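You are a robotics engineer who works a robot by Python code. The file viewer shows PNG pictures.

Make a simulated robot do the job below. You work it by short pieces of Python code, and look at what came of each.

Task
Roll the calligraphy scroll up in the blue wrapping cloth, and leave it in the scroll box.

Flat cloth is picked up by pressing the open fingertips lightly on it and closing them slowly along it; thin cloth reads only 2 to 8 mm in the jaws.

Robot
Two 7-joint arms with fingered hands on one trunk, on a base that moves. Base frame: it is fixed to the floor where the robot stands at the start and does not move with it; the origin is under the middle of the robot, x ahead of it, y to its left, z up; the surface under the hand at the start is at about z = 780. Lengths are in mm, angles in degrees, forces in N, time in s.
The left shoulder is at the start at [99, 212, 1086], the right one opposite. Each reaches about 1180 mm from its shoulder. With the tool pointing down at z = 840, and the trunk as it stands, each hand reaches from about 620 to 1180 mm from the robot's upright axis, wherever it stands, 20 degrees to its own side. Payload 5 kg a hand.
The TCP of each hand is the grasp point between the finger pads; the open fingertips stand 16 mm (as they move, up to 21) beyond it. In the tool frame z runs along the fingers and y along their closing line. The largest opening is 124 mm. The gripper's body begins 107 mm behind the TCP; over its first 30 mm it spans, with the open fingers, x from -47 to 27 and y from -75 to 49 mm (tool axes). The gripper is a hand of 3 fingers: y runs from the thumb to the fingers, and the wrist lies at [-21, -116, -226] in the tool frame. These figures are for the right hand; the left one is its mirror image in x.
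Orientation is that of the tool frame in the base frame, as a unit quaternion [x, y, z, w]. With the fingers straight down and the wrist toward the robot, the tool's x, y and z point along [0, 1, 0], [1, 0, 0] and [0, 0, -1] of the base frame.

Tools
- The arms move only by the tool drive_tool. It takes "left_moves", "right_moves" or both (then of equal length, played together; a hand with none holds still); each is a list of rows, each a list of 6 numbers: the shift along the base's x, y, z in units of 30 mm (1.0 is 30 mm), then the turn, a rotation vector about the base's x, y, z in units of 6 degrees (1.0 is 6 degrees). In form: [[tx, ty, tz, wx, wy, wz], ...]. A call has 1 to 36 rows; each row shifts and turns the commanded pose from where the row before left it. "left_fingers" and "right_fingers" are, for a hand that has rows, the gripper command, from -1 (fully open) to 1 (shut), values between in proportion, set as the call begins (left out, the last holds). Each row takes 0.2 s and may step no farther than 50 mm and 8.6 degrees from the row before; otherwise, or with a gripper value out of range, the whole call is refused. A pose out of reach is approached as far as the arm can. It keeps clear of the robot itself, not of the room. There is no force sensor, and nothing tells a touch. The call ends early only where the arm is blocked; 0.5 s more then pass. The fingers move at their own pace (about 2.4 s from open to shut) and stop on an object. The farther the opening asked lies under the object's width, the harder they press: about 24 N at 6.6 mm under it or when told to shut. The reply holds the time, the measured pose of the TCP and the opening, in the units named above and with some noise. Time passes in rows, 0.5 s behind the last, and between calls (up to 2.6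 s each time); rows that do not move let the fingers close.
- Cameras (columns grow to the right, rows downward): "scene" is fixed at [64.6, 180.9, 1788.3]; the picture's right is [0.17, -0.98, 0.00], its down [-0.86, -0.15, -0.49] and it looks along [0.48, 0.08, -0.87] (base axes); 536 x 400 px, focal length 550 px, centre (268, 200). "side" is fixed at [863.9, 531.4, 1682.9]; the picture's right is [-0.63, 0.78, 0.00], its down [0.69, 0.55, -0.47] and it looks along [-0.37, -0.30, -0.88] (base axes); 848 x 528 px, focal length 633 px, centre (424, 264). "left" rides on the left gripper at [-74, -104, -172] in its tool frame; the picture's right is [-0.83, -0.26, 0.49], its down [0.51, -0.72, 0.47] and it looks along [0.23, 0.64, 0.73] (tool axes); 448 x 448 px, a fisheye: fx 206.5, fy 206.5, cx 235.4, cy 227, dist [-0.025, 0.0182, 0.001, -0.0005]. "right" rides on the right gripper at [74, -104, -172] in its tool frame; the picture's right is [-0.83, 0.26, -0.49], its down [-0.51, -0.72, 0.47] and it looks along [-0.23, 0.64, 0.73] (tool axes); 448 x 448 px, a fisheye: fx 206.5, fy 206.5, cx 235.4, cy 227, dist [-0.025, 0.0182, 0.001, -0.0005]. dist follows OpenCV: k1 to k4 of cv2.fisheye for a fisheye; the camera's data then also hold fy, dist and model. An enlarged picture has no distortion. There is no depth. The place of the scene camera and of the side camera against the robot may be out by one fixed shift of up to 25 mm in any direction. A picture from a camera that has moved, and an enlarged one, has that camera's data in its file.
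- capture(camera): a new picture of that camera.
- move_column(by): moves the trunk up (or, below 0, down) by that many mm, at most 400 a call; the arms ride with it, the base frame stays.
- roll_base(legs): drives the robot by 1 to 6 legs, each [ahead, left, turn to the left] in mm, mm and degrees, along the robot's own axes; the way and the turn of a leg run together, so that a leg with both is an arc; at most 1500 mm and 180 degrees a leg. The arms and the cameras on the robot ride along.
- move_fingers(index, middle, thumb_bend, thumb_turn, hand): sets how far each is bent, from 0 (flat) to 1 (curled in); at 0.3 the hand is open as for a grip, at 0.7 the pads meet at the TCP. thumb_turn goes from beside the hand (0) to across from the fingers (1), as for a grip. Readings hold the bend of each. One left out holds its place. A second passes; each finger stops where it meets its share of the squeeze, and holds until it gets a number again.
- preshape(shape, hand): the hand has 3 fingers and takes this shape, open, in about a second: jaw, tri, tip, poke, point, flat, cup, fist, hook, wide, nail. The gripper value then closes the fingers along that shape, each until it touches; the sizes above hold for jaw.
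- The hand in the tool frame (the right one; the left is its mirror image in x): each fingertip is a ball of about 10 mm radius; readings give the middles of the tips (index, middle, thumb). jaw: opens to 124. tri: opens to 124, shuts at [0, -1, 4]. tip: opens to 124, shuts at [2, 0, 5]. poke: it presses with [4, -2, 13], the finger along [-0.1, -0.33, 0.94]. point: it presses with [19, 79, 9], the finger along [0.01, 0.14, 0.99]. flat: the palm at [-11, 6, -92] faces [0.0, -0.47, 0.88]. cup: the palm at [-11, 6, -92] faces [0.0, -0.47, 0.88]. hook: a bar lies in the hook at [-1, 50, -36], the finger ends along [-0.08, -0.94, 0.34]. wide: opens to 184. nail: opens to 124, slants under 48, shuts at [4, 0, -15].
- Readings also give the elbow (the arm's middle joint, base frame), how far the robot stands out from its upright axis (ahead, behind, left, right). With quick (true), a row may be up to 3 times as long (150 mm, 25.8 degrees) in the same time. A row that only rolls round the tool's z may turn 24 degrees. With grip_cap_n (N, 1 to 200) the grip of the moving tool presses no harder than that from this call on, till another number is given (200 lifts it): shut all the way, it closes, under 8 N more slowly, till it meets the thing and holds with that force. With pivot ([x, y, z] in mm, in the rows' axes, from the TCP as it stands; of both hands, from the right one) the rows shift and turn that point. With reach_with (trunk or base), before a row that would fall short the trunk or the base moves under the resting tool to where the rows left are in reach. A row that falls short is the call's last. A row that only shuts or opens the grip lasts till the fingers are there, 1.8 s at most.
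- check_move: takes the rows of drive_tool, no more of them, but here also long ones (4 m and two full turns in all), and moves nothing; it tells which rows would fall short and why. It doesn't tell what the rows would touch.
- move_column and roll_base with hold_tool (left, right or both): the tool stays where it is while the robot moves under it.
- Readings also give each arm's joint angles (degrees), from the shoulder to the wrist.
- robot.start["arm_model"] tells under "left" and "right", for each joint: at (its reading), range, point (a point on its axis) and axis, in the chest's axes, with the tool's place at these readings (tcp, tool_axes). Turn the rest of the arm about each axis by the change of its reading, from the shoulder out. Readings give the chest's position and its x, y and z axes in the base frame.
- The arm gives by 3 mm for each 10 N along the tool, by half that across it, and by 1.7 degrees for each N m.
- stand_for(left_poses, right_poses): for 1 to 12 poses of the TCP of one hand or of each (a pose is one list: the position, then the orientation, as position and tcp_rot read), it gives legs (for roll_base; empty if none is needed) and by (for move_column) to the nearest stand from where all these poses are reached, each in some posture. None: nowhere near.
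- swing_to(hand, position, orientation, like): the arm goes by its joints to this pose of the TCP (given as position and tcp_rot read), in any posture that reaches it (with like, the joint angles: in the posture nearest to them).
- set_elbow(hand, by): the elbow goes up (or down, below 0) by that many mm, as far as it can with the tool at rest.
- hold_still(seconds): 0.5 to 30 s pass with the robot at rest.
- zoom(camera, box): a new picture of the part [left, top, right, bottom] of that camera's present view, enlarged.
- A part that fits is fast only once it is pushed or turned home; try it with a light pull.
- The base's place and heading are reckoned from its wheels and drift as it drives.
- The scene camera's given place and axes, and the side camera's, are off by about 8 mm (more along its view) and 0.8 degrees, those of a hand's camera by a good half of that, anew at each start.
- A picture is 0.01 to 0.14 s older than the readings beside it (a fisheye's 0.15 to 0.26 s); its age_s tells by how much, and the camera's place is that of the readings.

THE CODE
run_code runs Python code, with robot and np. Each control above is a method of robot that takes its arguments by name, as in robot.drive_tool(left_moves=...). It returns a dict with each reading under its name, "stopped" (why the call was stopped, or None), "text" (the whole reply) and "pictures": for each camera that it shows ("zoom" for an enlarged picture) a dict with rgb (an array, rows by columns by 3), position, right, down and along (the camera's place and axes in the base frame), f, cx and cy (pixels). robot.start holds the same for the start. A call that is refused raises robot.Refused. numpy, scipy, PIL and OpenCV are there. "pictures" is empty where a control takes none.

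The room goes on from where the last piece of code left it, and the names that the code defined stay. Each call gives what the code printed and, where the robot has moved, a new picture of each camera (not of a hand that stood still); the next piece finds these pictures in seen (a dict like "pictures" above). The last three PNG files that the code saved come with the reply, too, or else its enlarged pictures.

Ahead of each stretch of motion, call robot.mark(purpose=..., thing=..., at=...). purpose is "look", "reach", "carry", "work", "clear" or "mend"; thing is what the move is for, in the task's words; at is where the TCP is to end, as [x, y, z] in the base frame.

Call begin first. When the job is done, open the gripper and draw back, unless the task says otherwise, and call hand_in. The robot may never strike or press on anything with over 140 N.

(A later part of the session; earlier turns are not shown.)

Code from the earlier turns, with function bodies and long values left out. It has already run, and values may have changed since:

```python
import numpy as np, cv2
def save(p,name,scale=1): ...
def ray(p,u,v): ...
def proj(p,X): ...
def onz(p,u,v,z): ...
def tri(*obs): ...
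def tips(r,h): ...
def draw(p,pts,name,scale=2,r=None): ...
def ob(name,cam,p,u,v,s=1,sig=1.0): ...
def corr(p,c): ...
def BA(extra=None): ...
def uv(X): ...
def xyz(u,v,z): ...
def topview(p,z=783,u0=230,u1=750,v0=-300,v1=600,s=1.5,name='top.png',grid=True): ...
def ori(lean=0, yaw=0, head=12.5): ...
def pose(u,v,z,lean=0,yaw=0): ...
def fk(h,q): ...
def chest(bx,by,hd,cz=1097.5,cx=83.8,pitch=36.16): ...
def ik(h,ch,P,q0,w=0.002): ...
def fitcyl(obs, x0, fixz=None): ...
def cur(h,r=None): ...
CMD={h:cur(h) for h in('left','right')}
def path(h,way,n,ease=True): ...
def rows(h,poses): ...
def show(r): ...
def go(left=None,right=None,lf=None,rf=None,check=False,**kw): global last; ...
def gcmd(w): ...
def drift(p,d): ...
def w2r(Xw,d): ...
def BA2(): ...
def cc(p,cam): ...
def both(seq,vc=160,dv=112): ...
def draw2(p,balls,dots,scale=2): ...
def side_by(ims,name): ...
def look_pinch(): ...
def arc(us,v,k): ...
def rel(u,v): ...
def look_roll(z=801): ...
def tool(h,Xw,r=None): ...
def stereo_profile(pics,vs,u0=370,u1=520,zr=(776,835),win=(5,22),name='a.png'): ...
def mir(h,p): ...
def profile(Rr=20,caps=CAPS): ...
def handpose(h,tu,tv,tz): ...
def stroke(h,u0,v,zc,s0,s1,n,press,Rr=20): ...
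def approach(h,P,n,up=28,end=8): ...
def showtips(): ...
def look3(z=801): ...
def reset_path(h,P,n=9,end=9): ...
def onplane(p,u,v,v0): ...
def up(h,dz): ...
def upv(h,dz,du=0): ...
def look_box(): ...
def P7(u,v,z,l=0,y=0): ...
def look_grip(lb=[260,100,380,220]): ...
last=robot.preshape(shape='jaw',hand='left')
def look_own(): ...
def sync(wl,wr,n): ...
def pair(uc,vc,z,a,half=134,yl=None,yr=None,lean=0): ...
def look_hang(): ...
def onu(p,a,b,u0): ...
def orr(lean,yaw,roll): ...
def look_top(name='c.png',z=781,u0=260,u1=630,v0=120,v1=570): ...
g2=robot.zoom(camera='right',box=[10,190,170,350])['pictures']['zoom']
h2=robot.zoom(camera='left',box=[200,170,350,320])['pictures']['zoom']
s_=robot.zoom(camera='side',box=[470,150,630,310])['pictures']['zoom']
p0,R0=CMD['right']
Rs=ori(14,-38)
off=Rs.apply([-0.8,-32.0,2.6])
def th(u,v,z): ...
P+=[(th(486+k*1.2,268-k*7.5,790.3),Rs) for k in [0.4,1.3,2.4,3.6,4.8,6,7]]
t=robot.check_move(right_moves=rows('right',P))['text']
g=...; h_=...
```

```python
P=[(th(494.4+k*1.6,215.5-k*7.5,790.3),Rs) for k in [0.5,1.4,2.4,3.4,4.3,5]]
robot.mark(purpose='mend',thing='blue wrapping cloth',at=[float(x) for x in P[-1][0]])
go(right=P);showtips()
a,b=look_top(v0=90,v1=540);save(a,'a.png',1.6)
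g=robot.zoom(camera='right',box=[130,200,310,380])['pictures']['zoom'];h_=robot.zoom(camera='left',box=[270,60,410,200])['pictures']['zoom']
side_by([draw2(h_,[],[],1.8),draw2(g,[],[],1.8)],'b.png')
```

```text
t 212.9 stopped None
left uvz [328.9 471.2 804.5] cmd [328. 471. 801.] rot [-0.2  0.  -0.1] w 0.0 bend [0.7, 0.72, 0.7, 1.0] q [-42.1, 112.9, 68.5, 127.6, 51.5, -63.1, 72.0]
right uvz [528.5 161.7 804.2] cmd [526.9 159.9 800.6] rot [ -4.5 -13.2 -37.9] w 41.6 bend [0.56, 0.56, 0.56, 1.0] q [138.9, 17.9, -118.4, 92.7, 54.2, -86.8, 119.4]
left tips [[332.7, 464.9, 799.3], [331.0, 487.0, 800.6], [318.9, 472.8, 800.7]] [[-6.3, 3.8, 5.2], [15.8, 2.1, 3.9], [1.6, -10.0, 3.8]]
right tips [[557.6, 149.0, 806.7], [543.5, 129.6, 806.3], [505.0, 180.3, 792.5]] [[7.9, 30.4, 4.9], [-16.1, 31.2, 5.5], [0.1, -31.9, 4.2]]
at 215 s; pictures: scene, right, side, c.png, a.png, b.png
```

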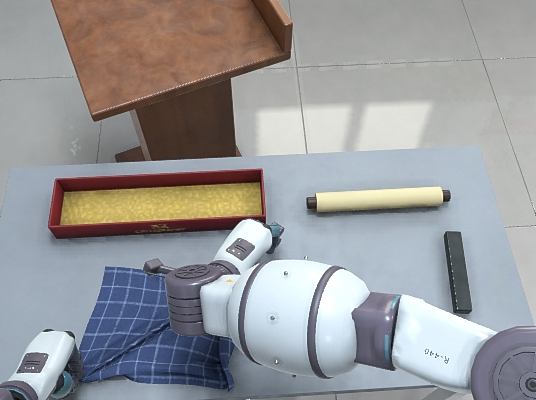

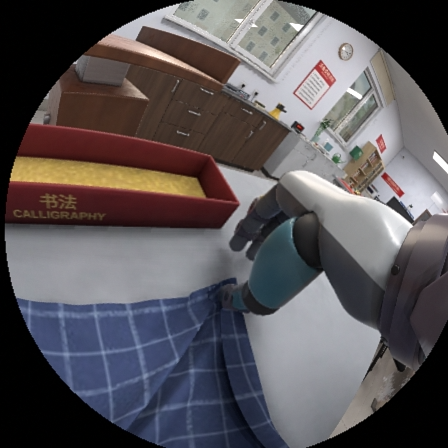

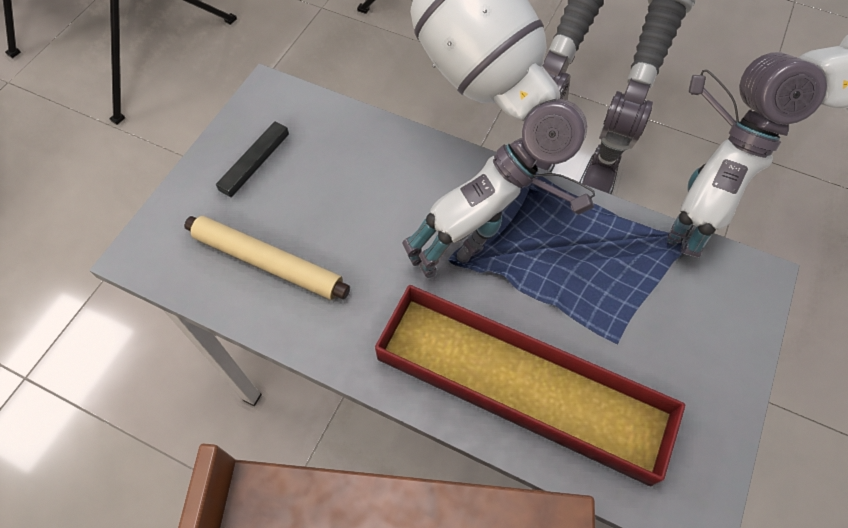

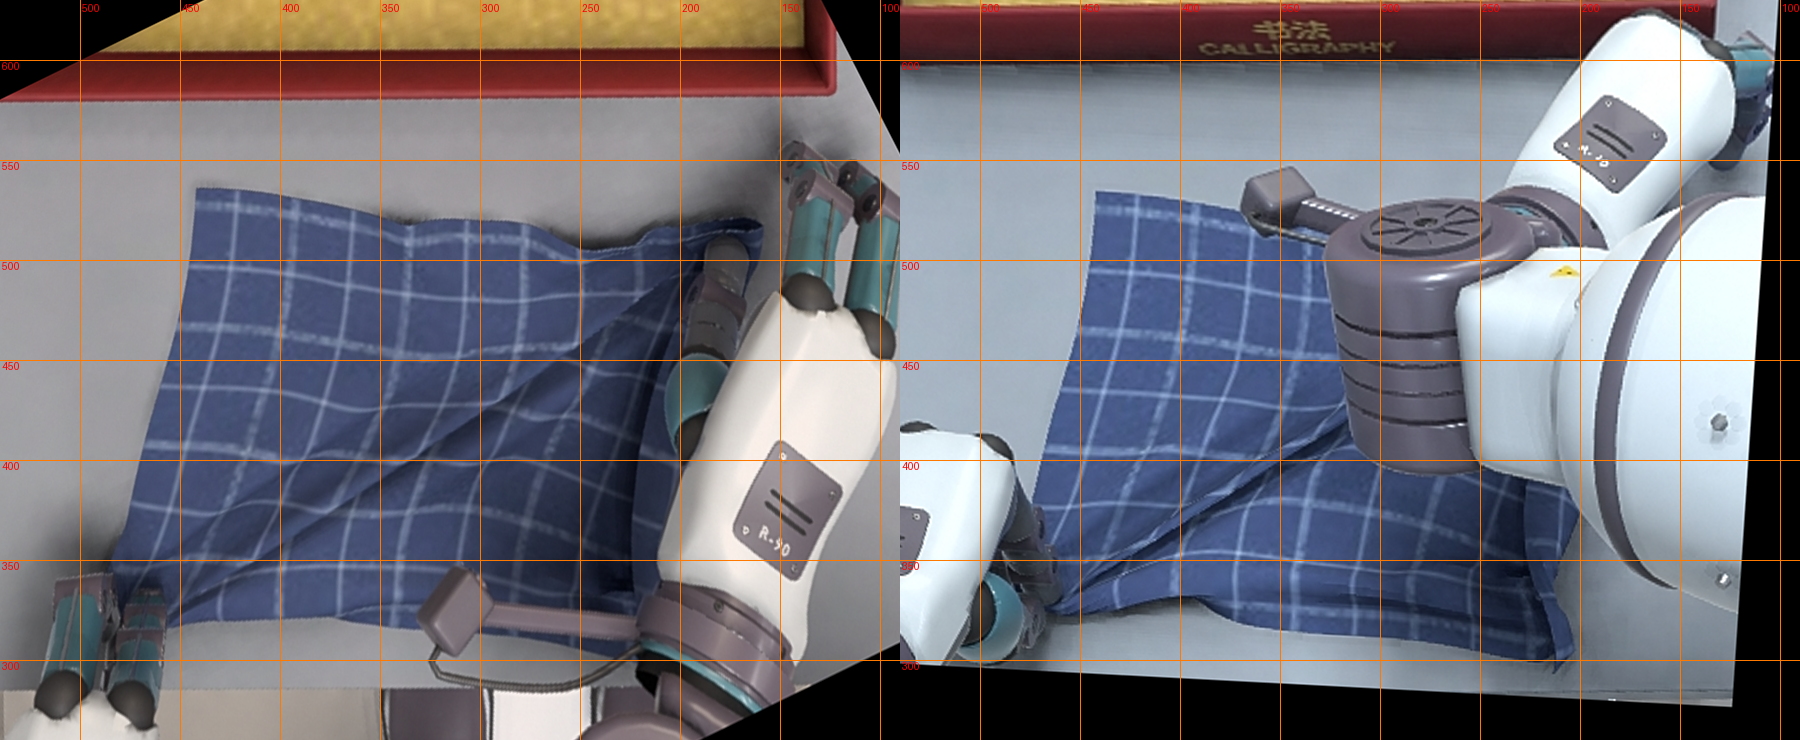

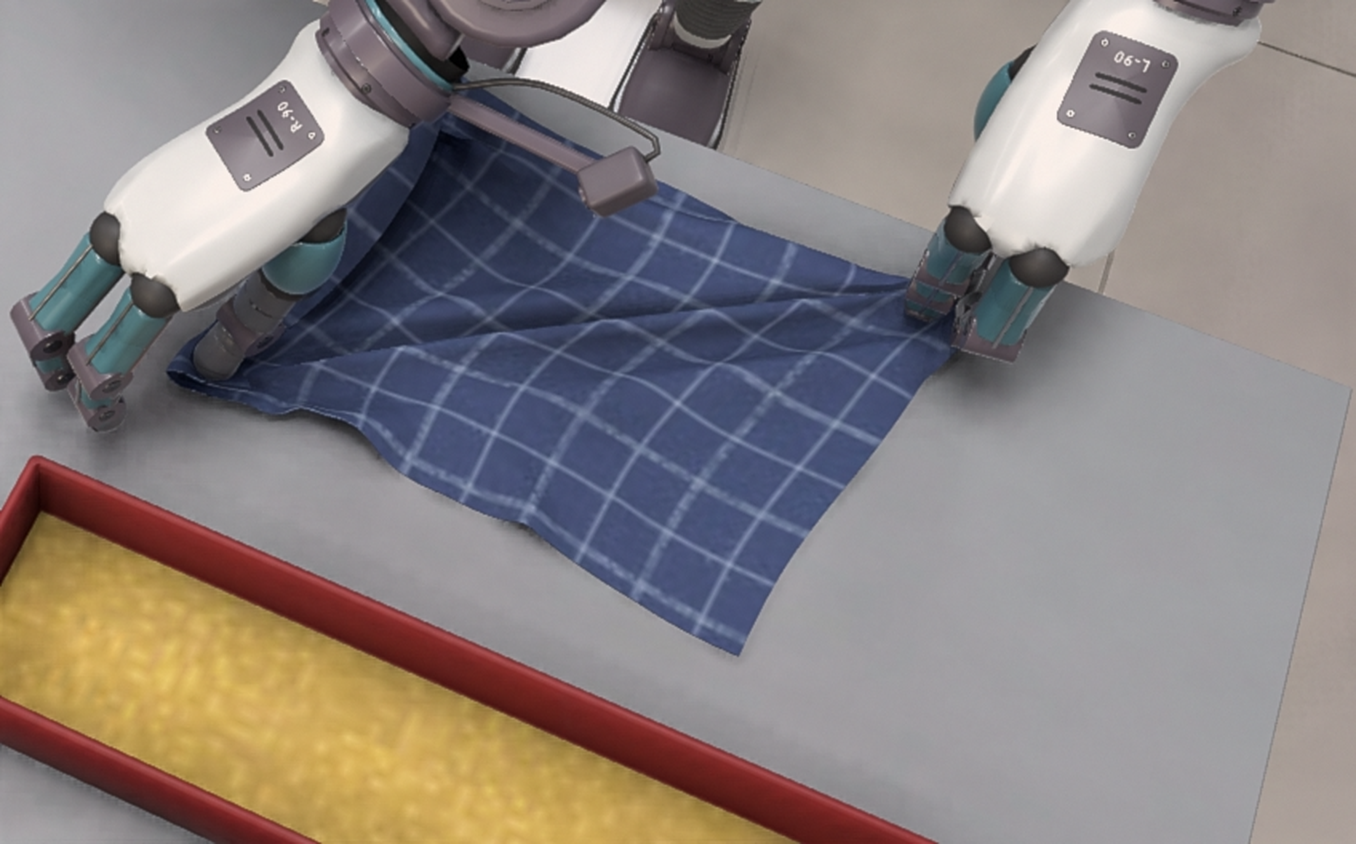

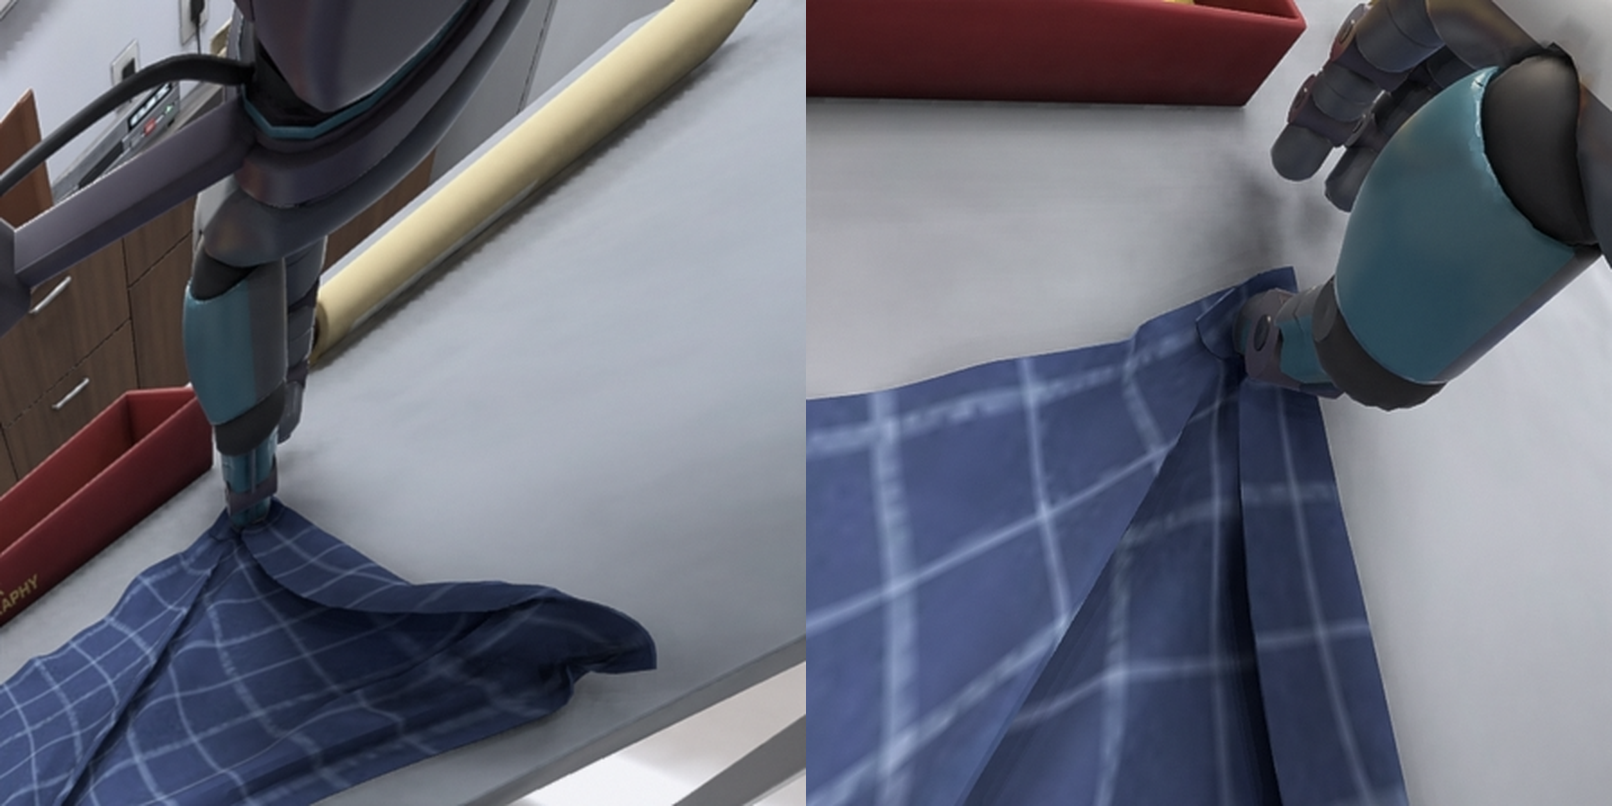

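```python
P=[(th(502.4+k*2.9,178-k*7,z),Rs) for k,z in [(0.5,790.3),(1.4,790.3),(2.4,790.3),(3.4,790.3),(4.4,790.5),(5.3,793),(6.2,800),(7.0,813),(7.6,830),(8,845)]]
print(uv(P[-1][0]))
robot.mark(purpose='mend',thing='blue wrapping cloth',at=[float(x) for x in P[-1][0]])
go(right=P);showtips()
a,b=look_top(v0=90,v1=540);save(a,'a.png',1.6)
g=robot.zoom(camera='right',box=[110,240,310,440])['pictures']['zoom'];h_=robot.zoom(camera='left',box=[270,60,410,200])['pictures']['zoom']
side_by([draw2(h_,[],[],1.8),draw2(g,[],[],1.8)],'b.png')
```

```text
[550.1 103.9 855.3]
t 217.6 stopped None
left uvz [329.2 471.1 804.3] cmd [328. 471. 801.] rot [ 0.   0.2 -0.1] w 0.0 bend [0.7, 0.72, 0.7, 1.0] q [-41.8, 112.8, 68.6, 127.7, 51.8, -63.3, 71.8]
right uvz [549.9 103.1 856.2] cmd [550.1 103.9 855.3] rot [ -4.9 -13.5 -37.8] w 41.2 bend [0.56, 0.56, 0.57, 1.0] q [143.3, 23.5, -118.3, 93.4, 55.4, -84.9, 113.3]
left tips [[332.9, 464.8, 799.1], [331.3, 486.9, 800.4], [319.2, 472.7, 800.5]] [[-6.3, 3.8, 5.2], [15.8, 2.1, 3.9], [1.6, -10.0, 3.8]]
right tips [[578.9, 90.4, 858.8], [564.8, 71.0, 858.5], [526.3, 121.6, 844.3]] [[7.9, 30.4, 4.9], [-16.1, 31.2, 5.5], [0.1, -31.9, 4.2]]
at 218 s; pictures: scene, right, side, c.png, a.png, b.png
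```

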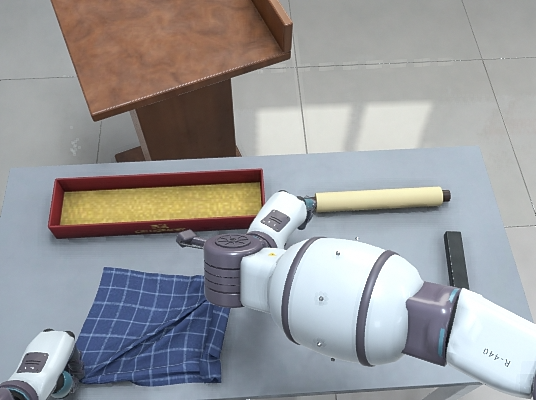

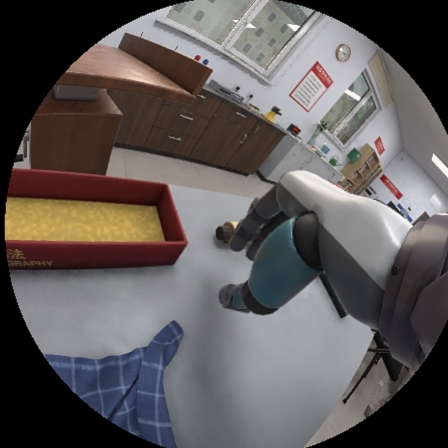

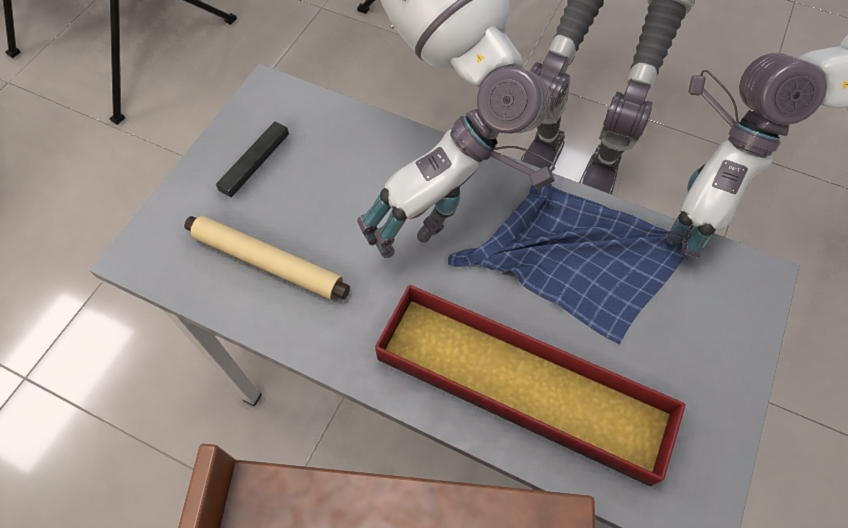

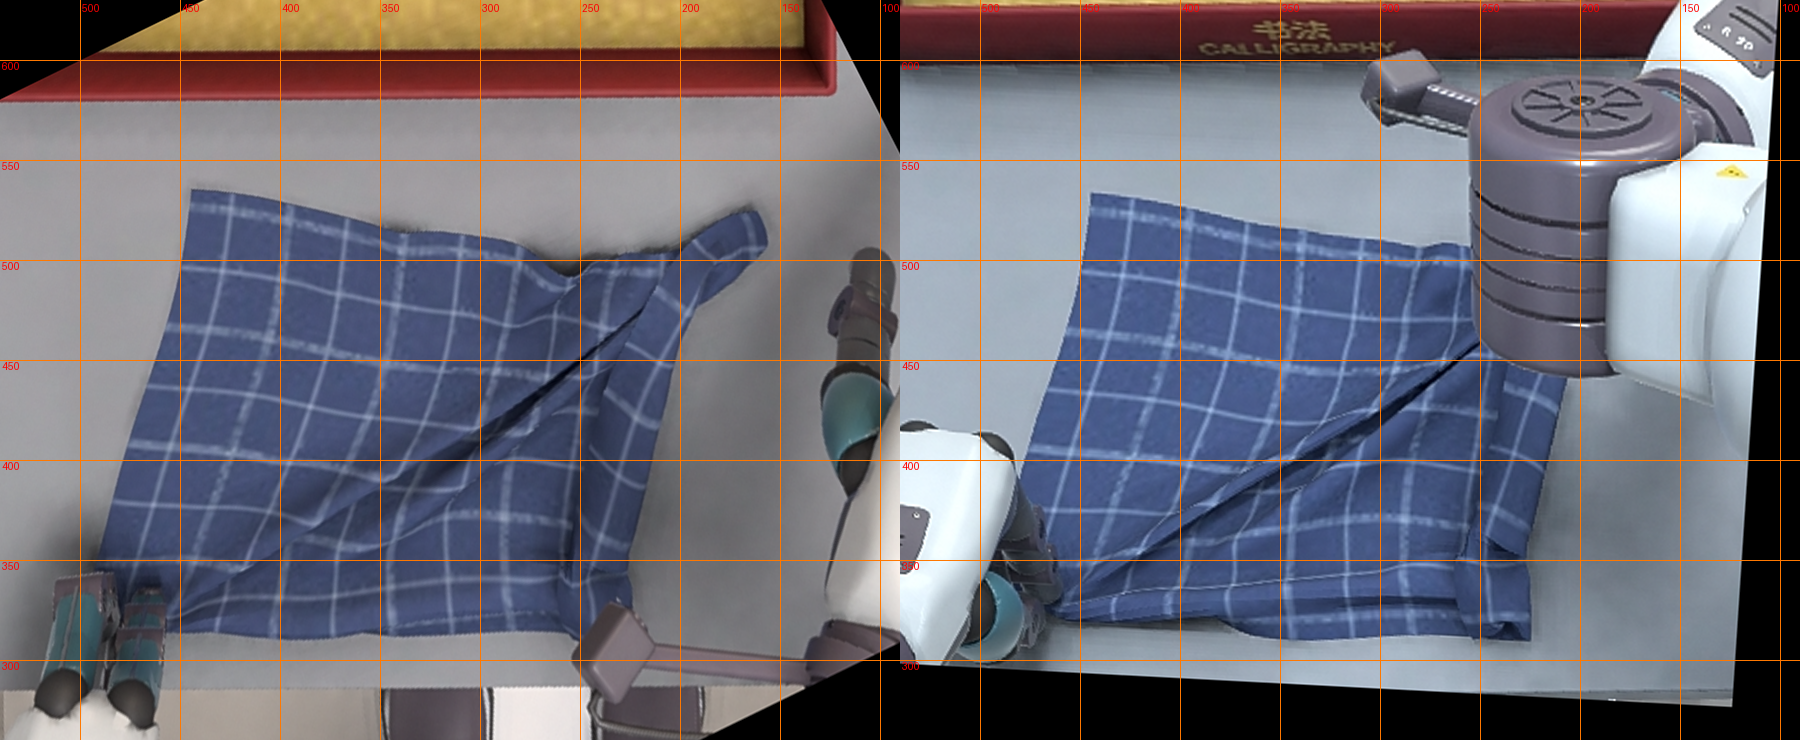

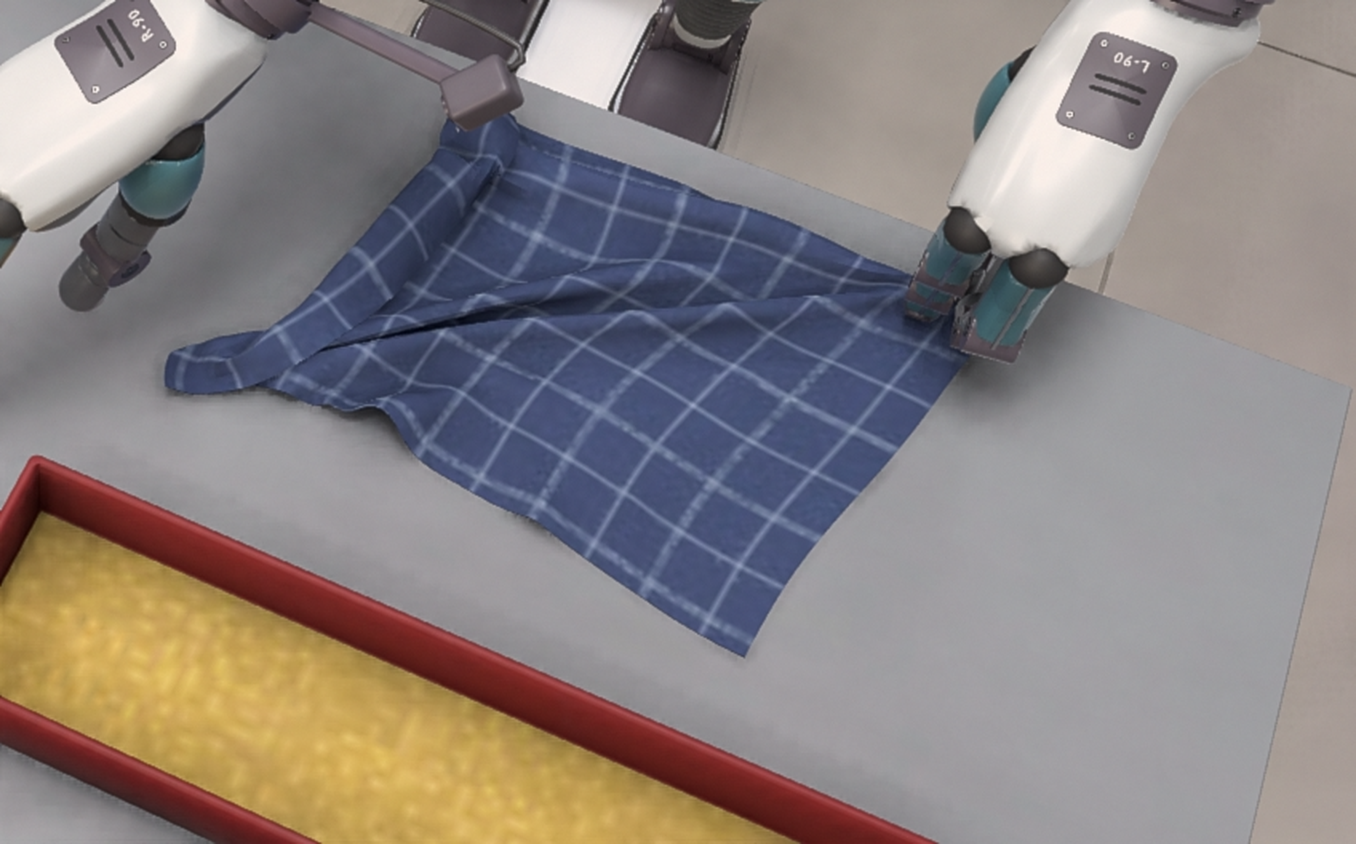

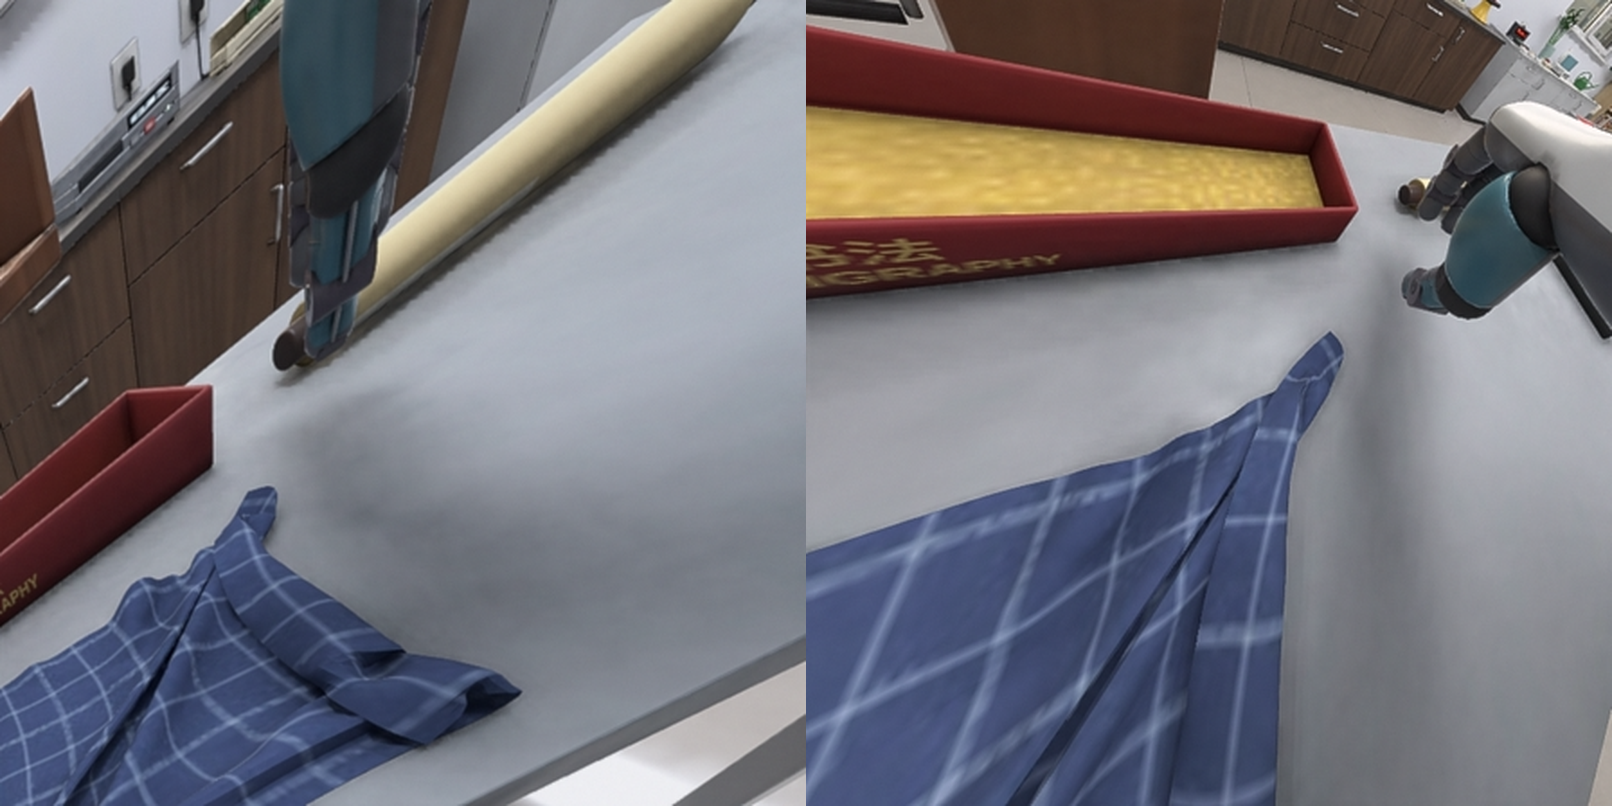

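```python
s_=robot.zoom(camera='side',box=[480,170,600,270])['pictures']['zoom'];save(s_,'a.png',1.6)
c_=robot.zoom(camera='scene',box=[160,300,260,395])['pictures']['zoom'];save(c_,'b.png',2)
h_=robot.zoom(camera='left',box=[325,105,405,185])['pictures']['zoom'];g=robot.zoom(camera='right',box=[110,340,220,448])['pictures']['zoom']
side_by([draw2(h_,[],[],2),draw2(g,[],[],2)],'c.png')
```

```text
at 218 s; pictures: a.png, b.png, c.png
```

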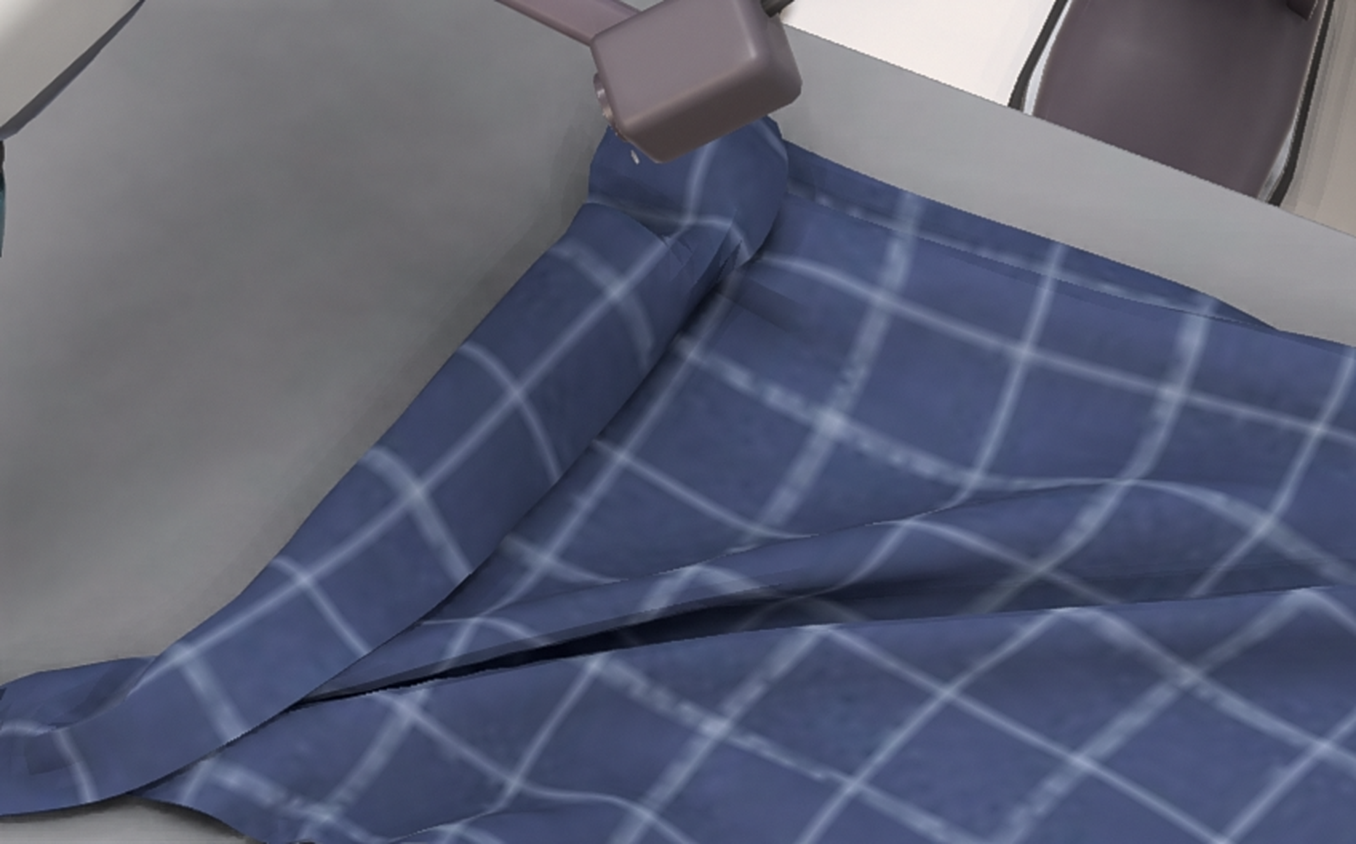

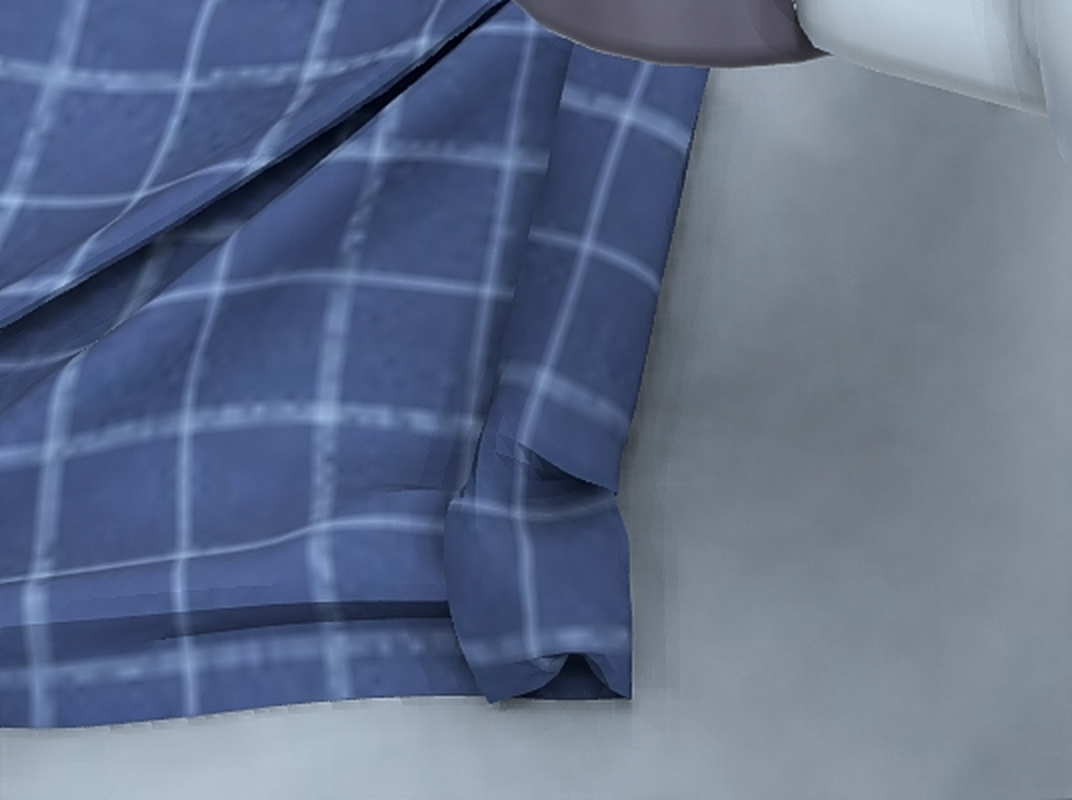

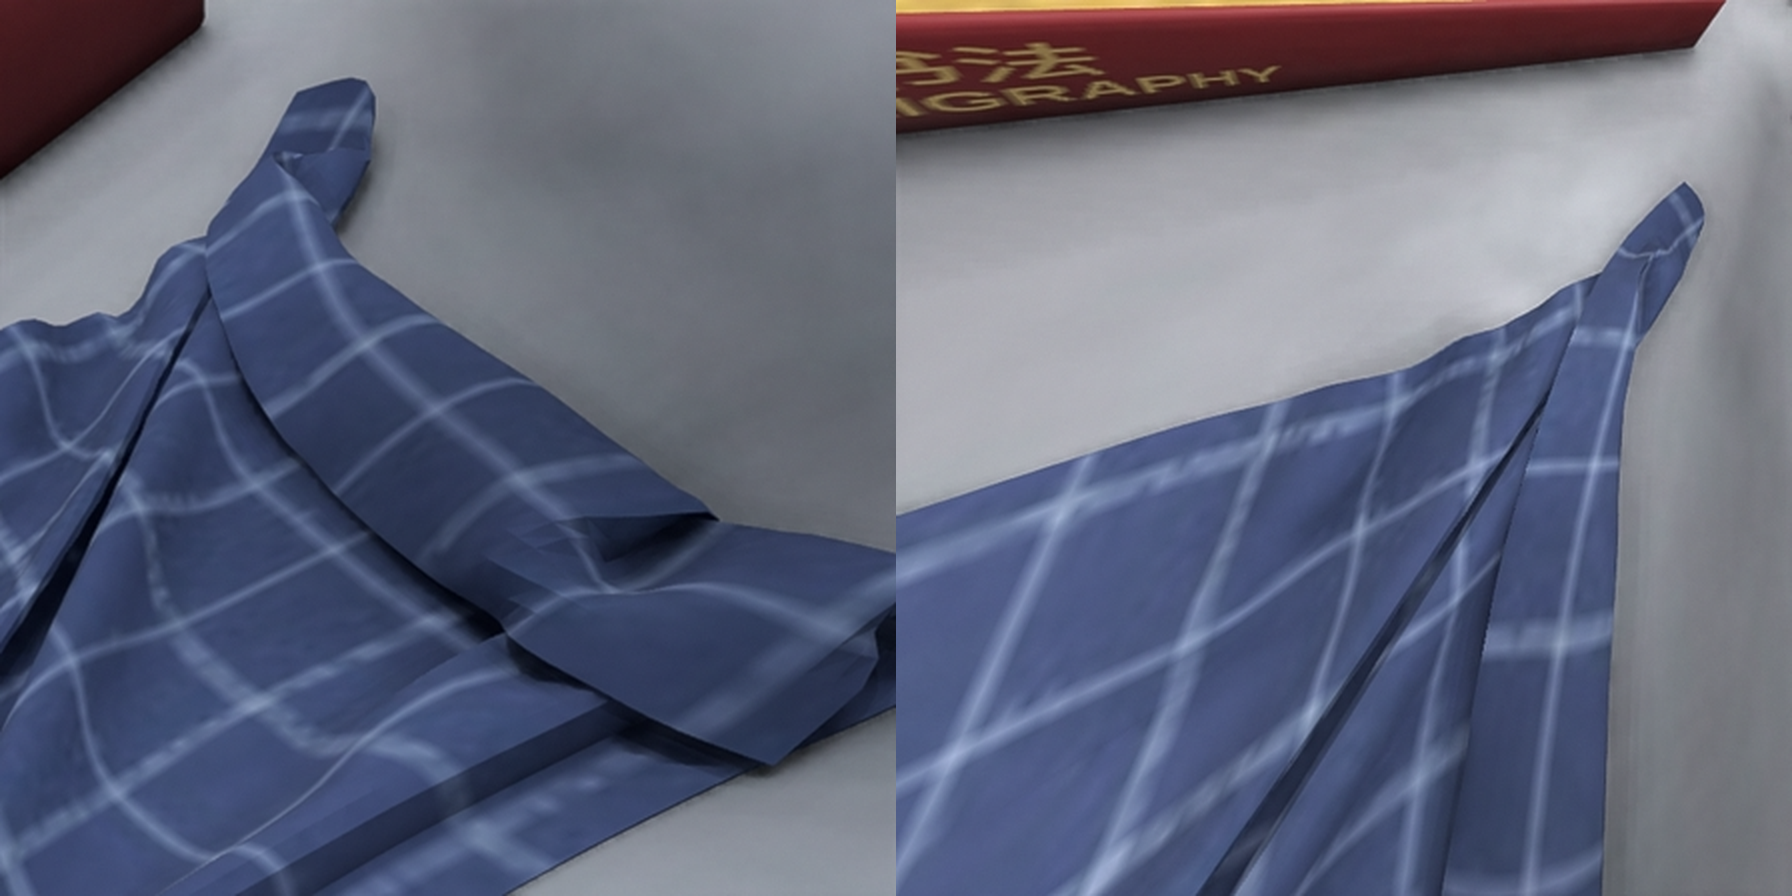

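```python
CMD['right']=cur('right')
Rb=ori(1,0)
P=path('right',[(xyz(450,205,862),ori(6,-16)),(xyz(380,268,836),ori(2,-2)),(xyz(372,275,806),Rb)],11)
t=robot.check_move(right_moves=rows('right',P))['text'];print(t)
if t.startswith('every row'):
    robot.mark(purpose='mend',thing='blue wrapping cloth',at=[float(x) for x in P[-1][0]])
    go(right=P,rf=gcmd(78));showtips()
    a,b=look_top(v0=90,v1=540)
    TT=tips(last,'right');G=[np.r_[t[:2],781] for t in TT]
    g=robot.zoom(camera='right',box=[150,180,330,360])['pictures']['zoom'];h_=robot.zoom(camera='left',box=[300,90,420,210])['pictures']['zoom']
    side_by([draw2(cc(h_,'left'),TT,G,1.8),draw2(cc(g,'right'),TT,G,1.8)],'b.png')
```

```text
every row is in reach
right fingertips at the last pose, as now bent (base frame): [[333.0, 364.0, 801.0], [338.0, 341.0, 801.0], [273.0, 343.0, 801.0]]
t 220.8 stopped None
left uvz [328.6 471.  802.2] cmd [328. 471. 801.] rot [ 0.   0.2 -0.1] w 0.0 bend [0.7, 0.72, 0.7, 1.0] q [-42.2, 112.9, 68.3, 127.6, 51.4, -63.1, 72.1]
right uvz [373.9 274.7 805.1] cmd [372. 275. 806.] rot [ 0.2 -1.   0. ] w 78.4 bend [0.45, 0.45, 0.45, 1.0] q [140.9, 22.5, -114.1, 113.2, 55.3, -70.8, 101.5]
left tips [[332.4, 464.7, 797.0], [330.7, 486.8, 798.3], [318.6, 472.6, 798.4]] [[-6.3, 3.8, 5.2], [15.8, 2.1, 3.9], [1.6, -10.0, 3.8]]
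right tips [[423.1, 282.8, 801.2], [422.7, 259.3, 801.3], [324.4, 274.7, 800.0]] [[8.1, 49.1, 4.8], [-15.4, 48.7, 4.6], [0.0, -49.6, 4.2]]
at 221 s; pictures: scene, right, side, c.png, b.png
```

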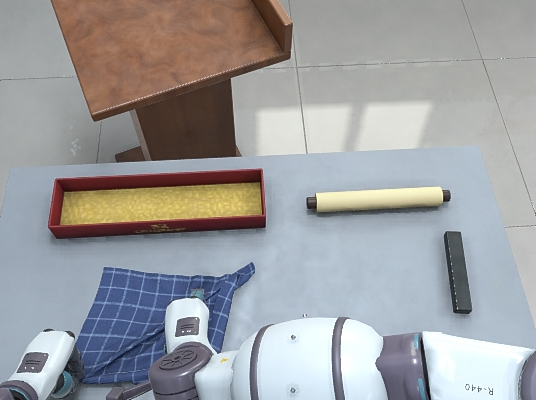

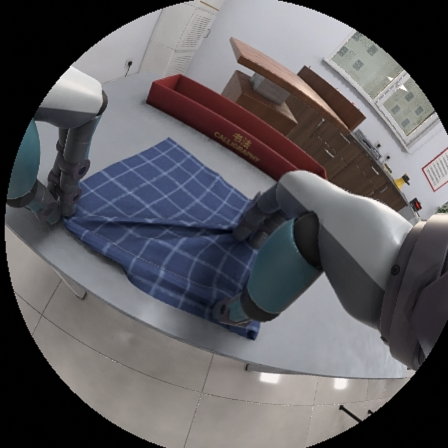

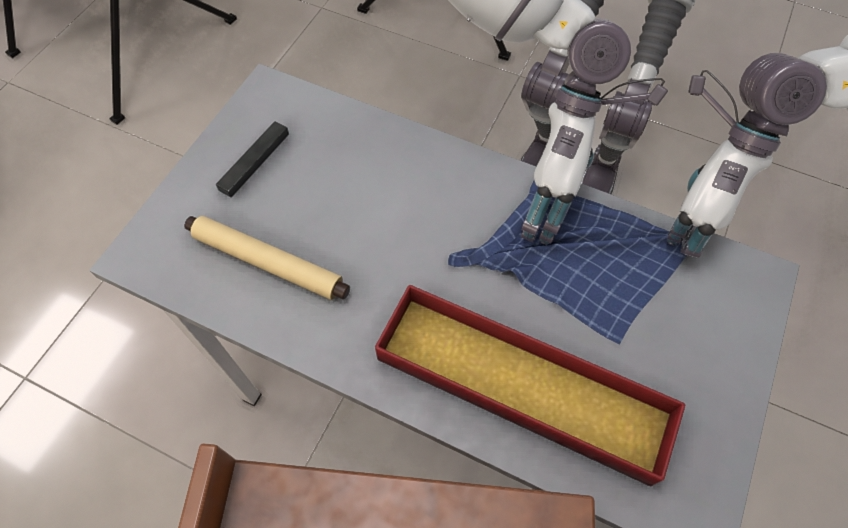

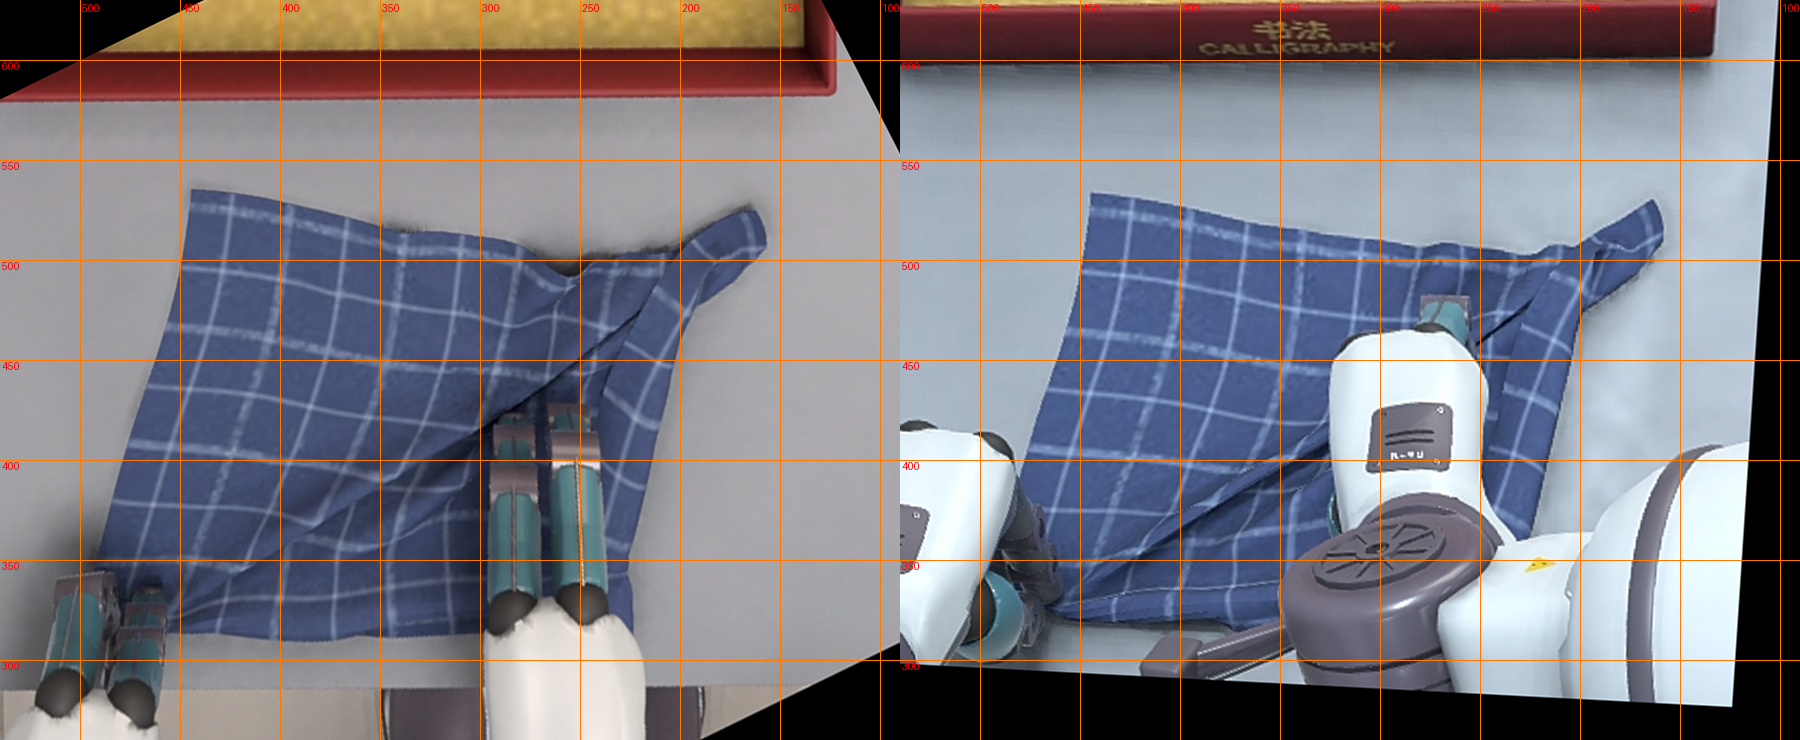

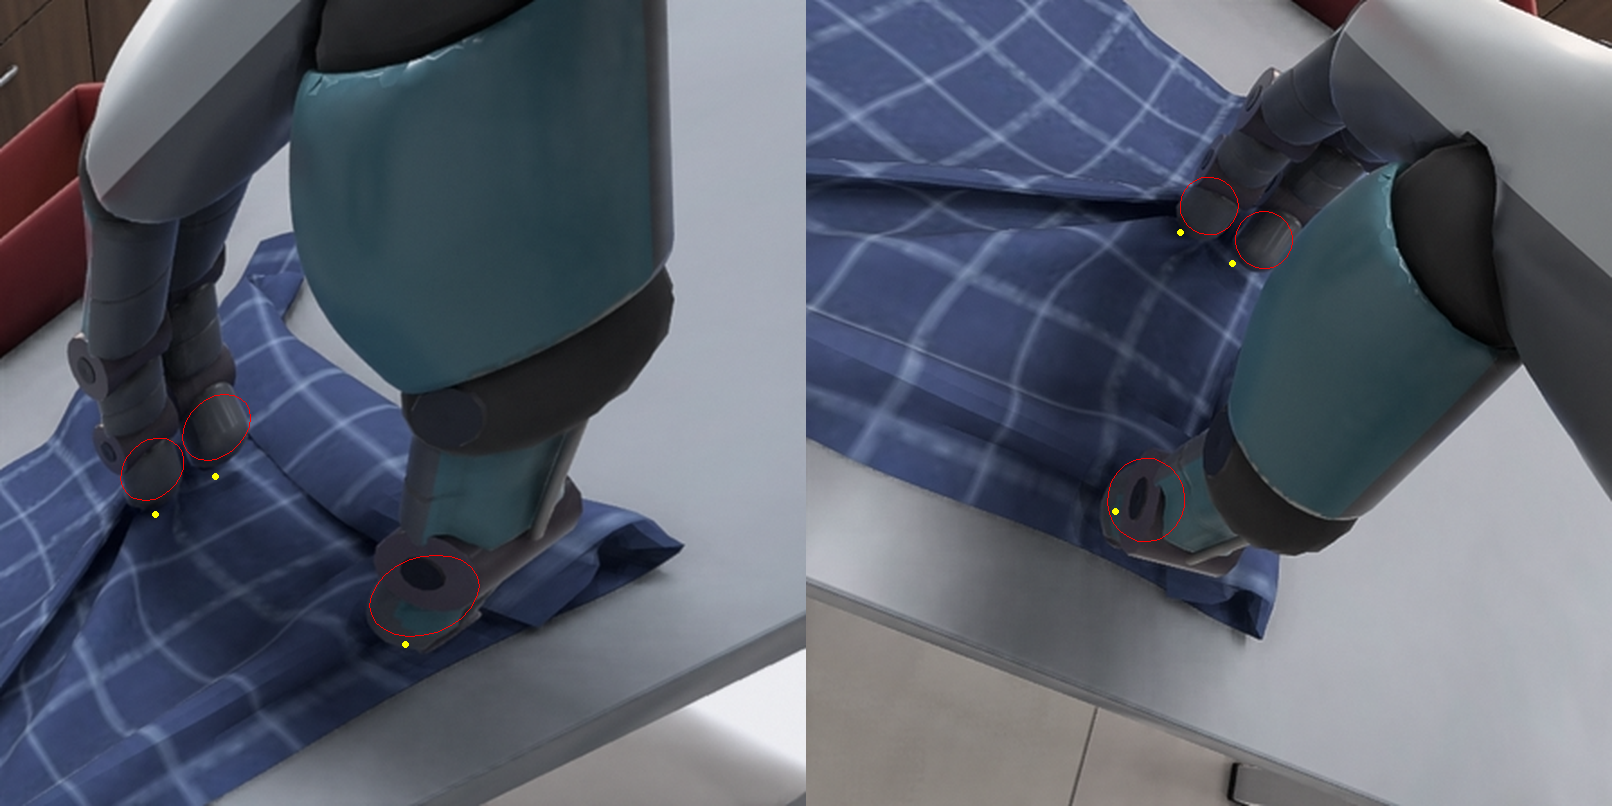

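```python
Rb=ori(0.5,0)
P=[(xyz(371,275,802),Rb),(xyz(371,273,799),Rb),(xyz(371,268,798.5),Rb)]+[(xyz(371,v,798.5),Rb) for v in [261,253,245,237,229,221,215]]
robot.mark(purpose='mend',thing='blue wrapping cloth',at=[float(x) for x in P[-1][0]])
go(right=P);showtips()
def look_hem():
    a,b=look_top(v0=90,v1=540)
    g=robot.zoom(camera='right',box=[150,180,330,360])['pictures']['zoom'];h_=robot.zoom(camera='left',box=[320,80,430,190])['pictures']['zoom']
    side_by([draw2(cc(h_,'left'),[],[],1.8),draw2(cc(g,'right'),[],[],1.8)],'b.png')
    s_=robot.zoom(camera='side',box=[430,150,630,300])['pictures']['zoom'];save(s_,'a.png',1.6)
look_hem()
```

```text
t 223.9 stopped None
left uvz [329.1 471.3 802.6] cmd [328. 471. 801.] rot [-0.1  0.2 -0.1] w 0.0 bend [0.7, 0.72, 0.7, 1.0] q [-42.4, 113.0, 68.2, 127.4, 51.2, -62.9, 72.2]
right uvz [373.3 217.4 798. ] cmd [371.  215.  798.5] rot [ 0.1 -0.5  0.1] w 78.4 bend [0.45, 0.45, 0.45, 1.0] q [141.2, 29.4, -116.0, 116.5, 53.7, -68.4, 98.8]
left tips [[332.9, 465.0, 797.4], [331.2, 487.1, 798.7], [319.1, 472.9, 798.8]] [[-6.3, 3.8, 5.2], [15.8, 2.1, 3.9], [1.6, -10.0, 3.8]]
right tips [[422.4, 225.5, 793.6], [422.1, 202.0, 793.8], [323.7, 217.3, 793.4]] [[8.1, 49.1, 4.8], [-15.4, 48.7, 4.6], [0.0, -49.6, 4.2]]
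at 224 s; pictures: scene, right, side, c.png, b.png, a.png
```

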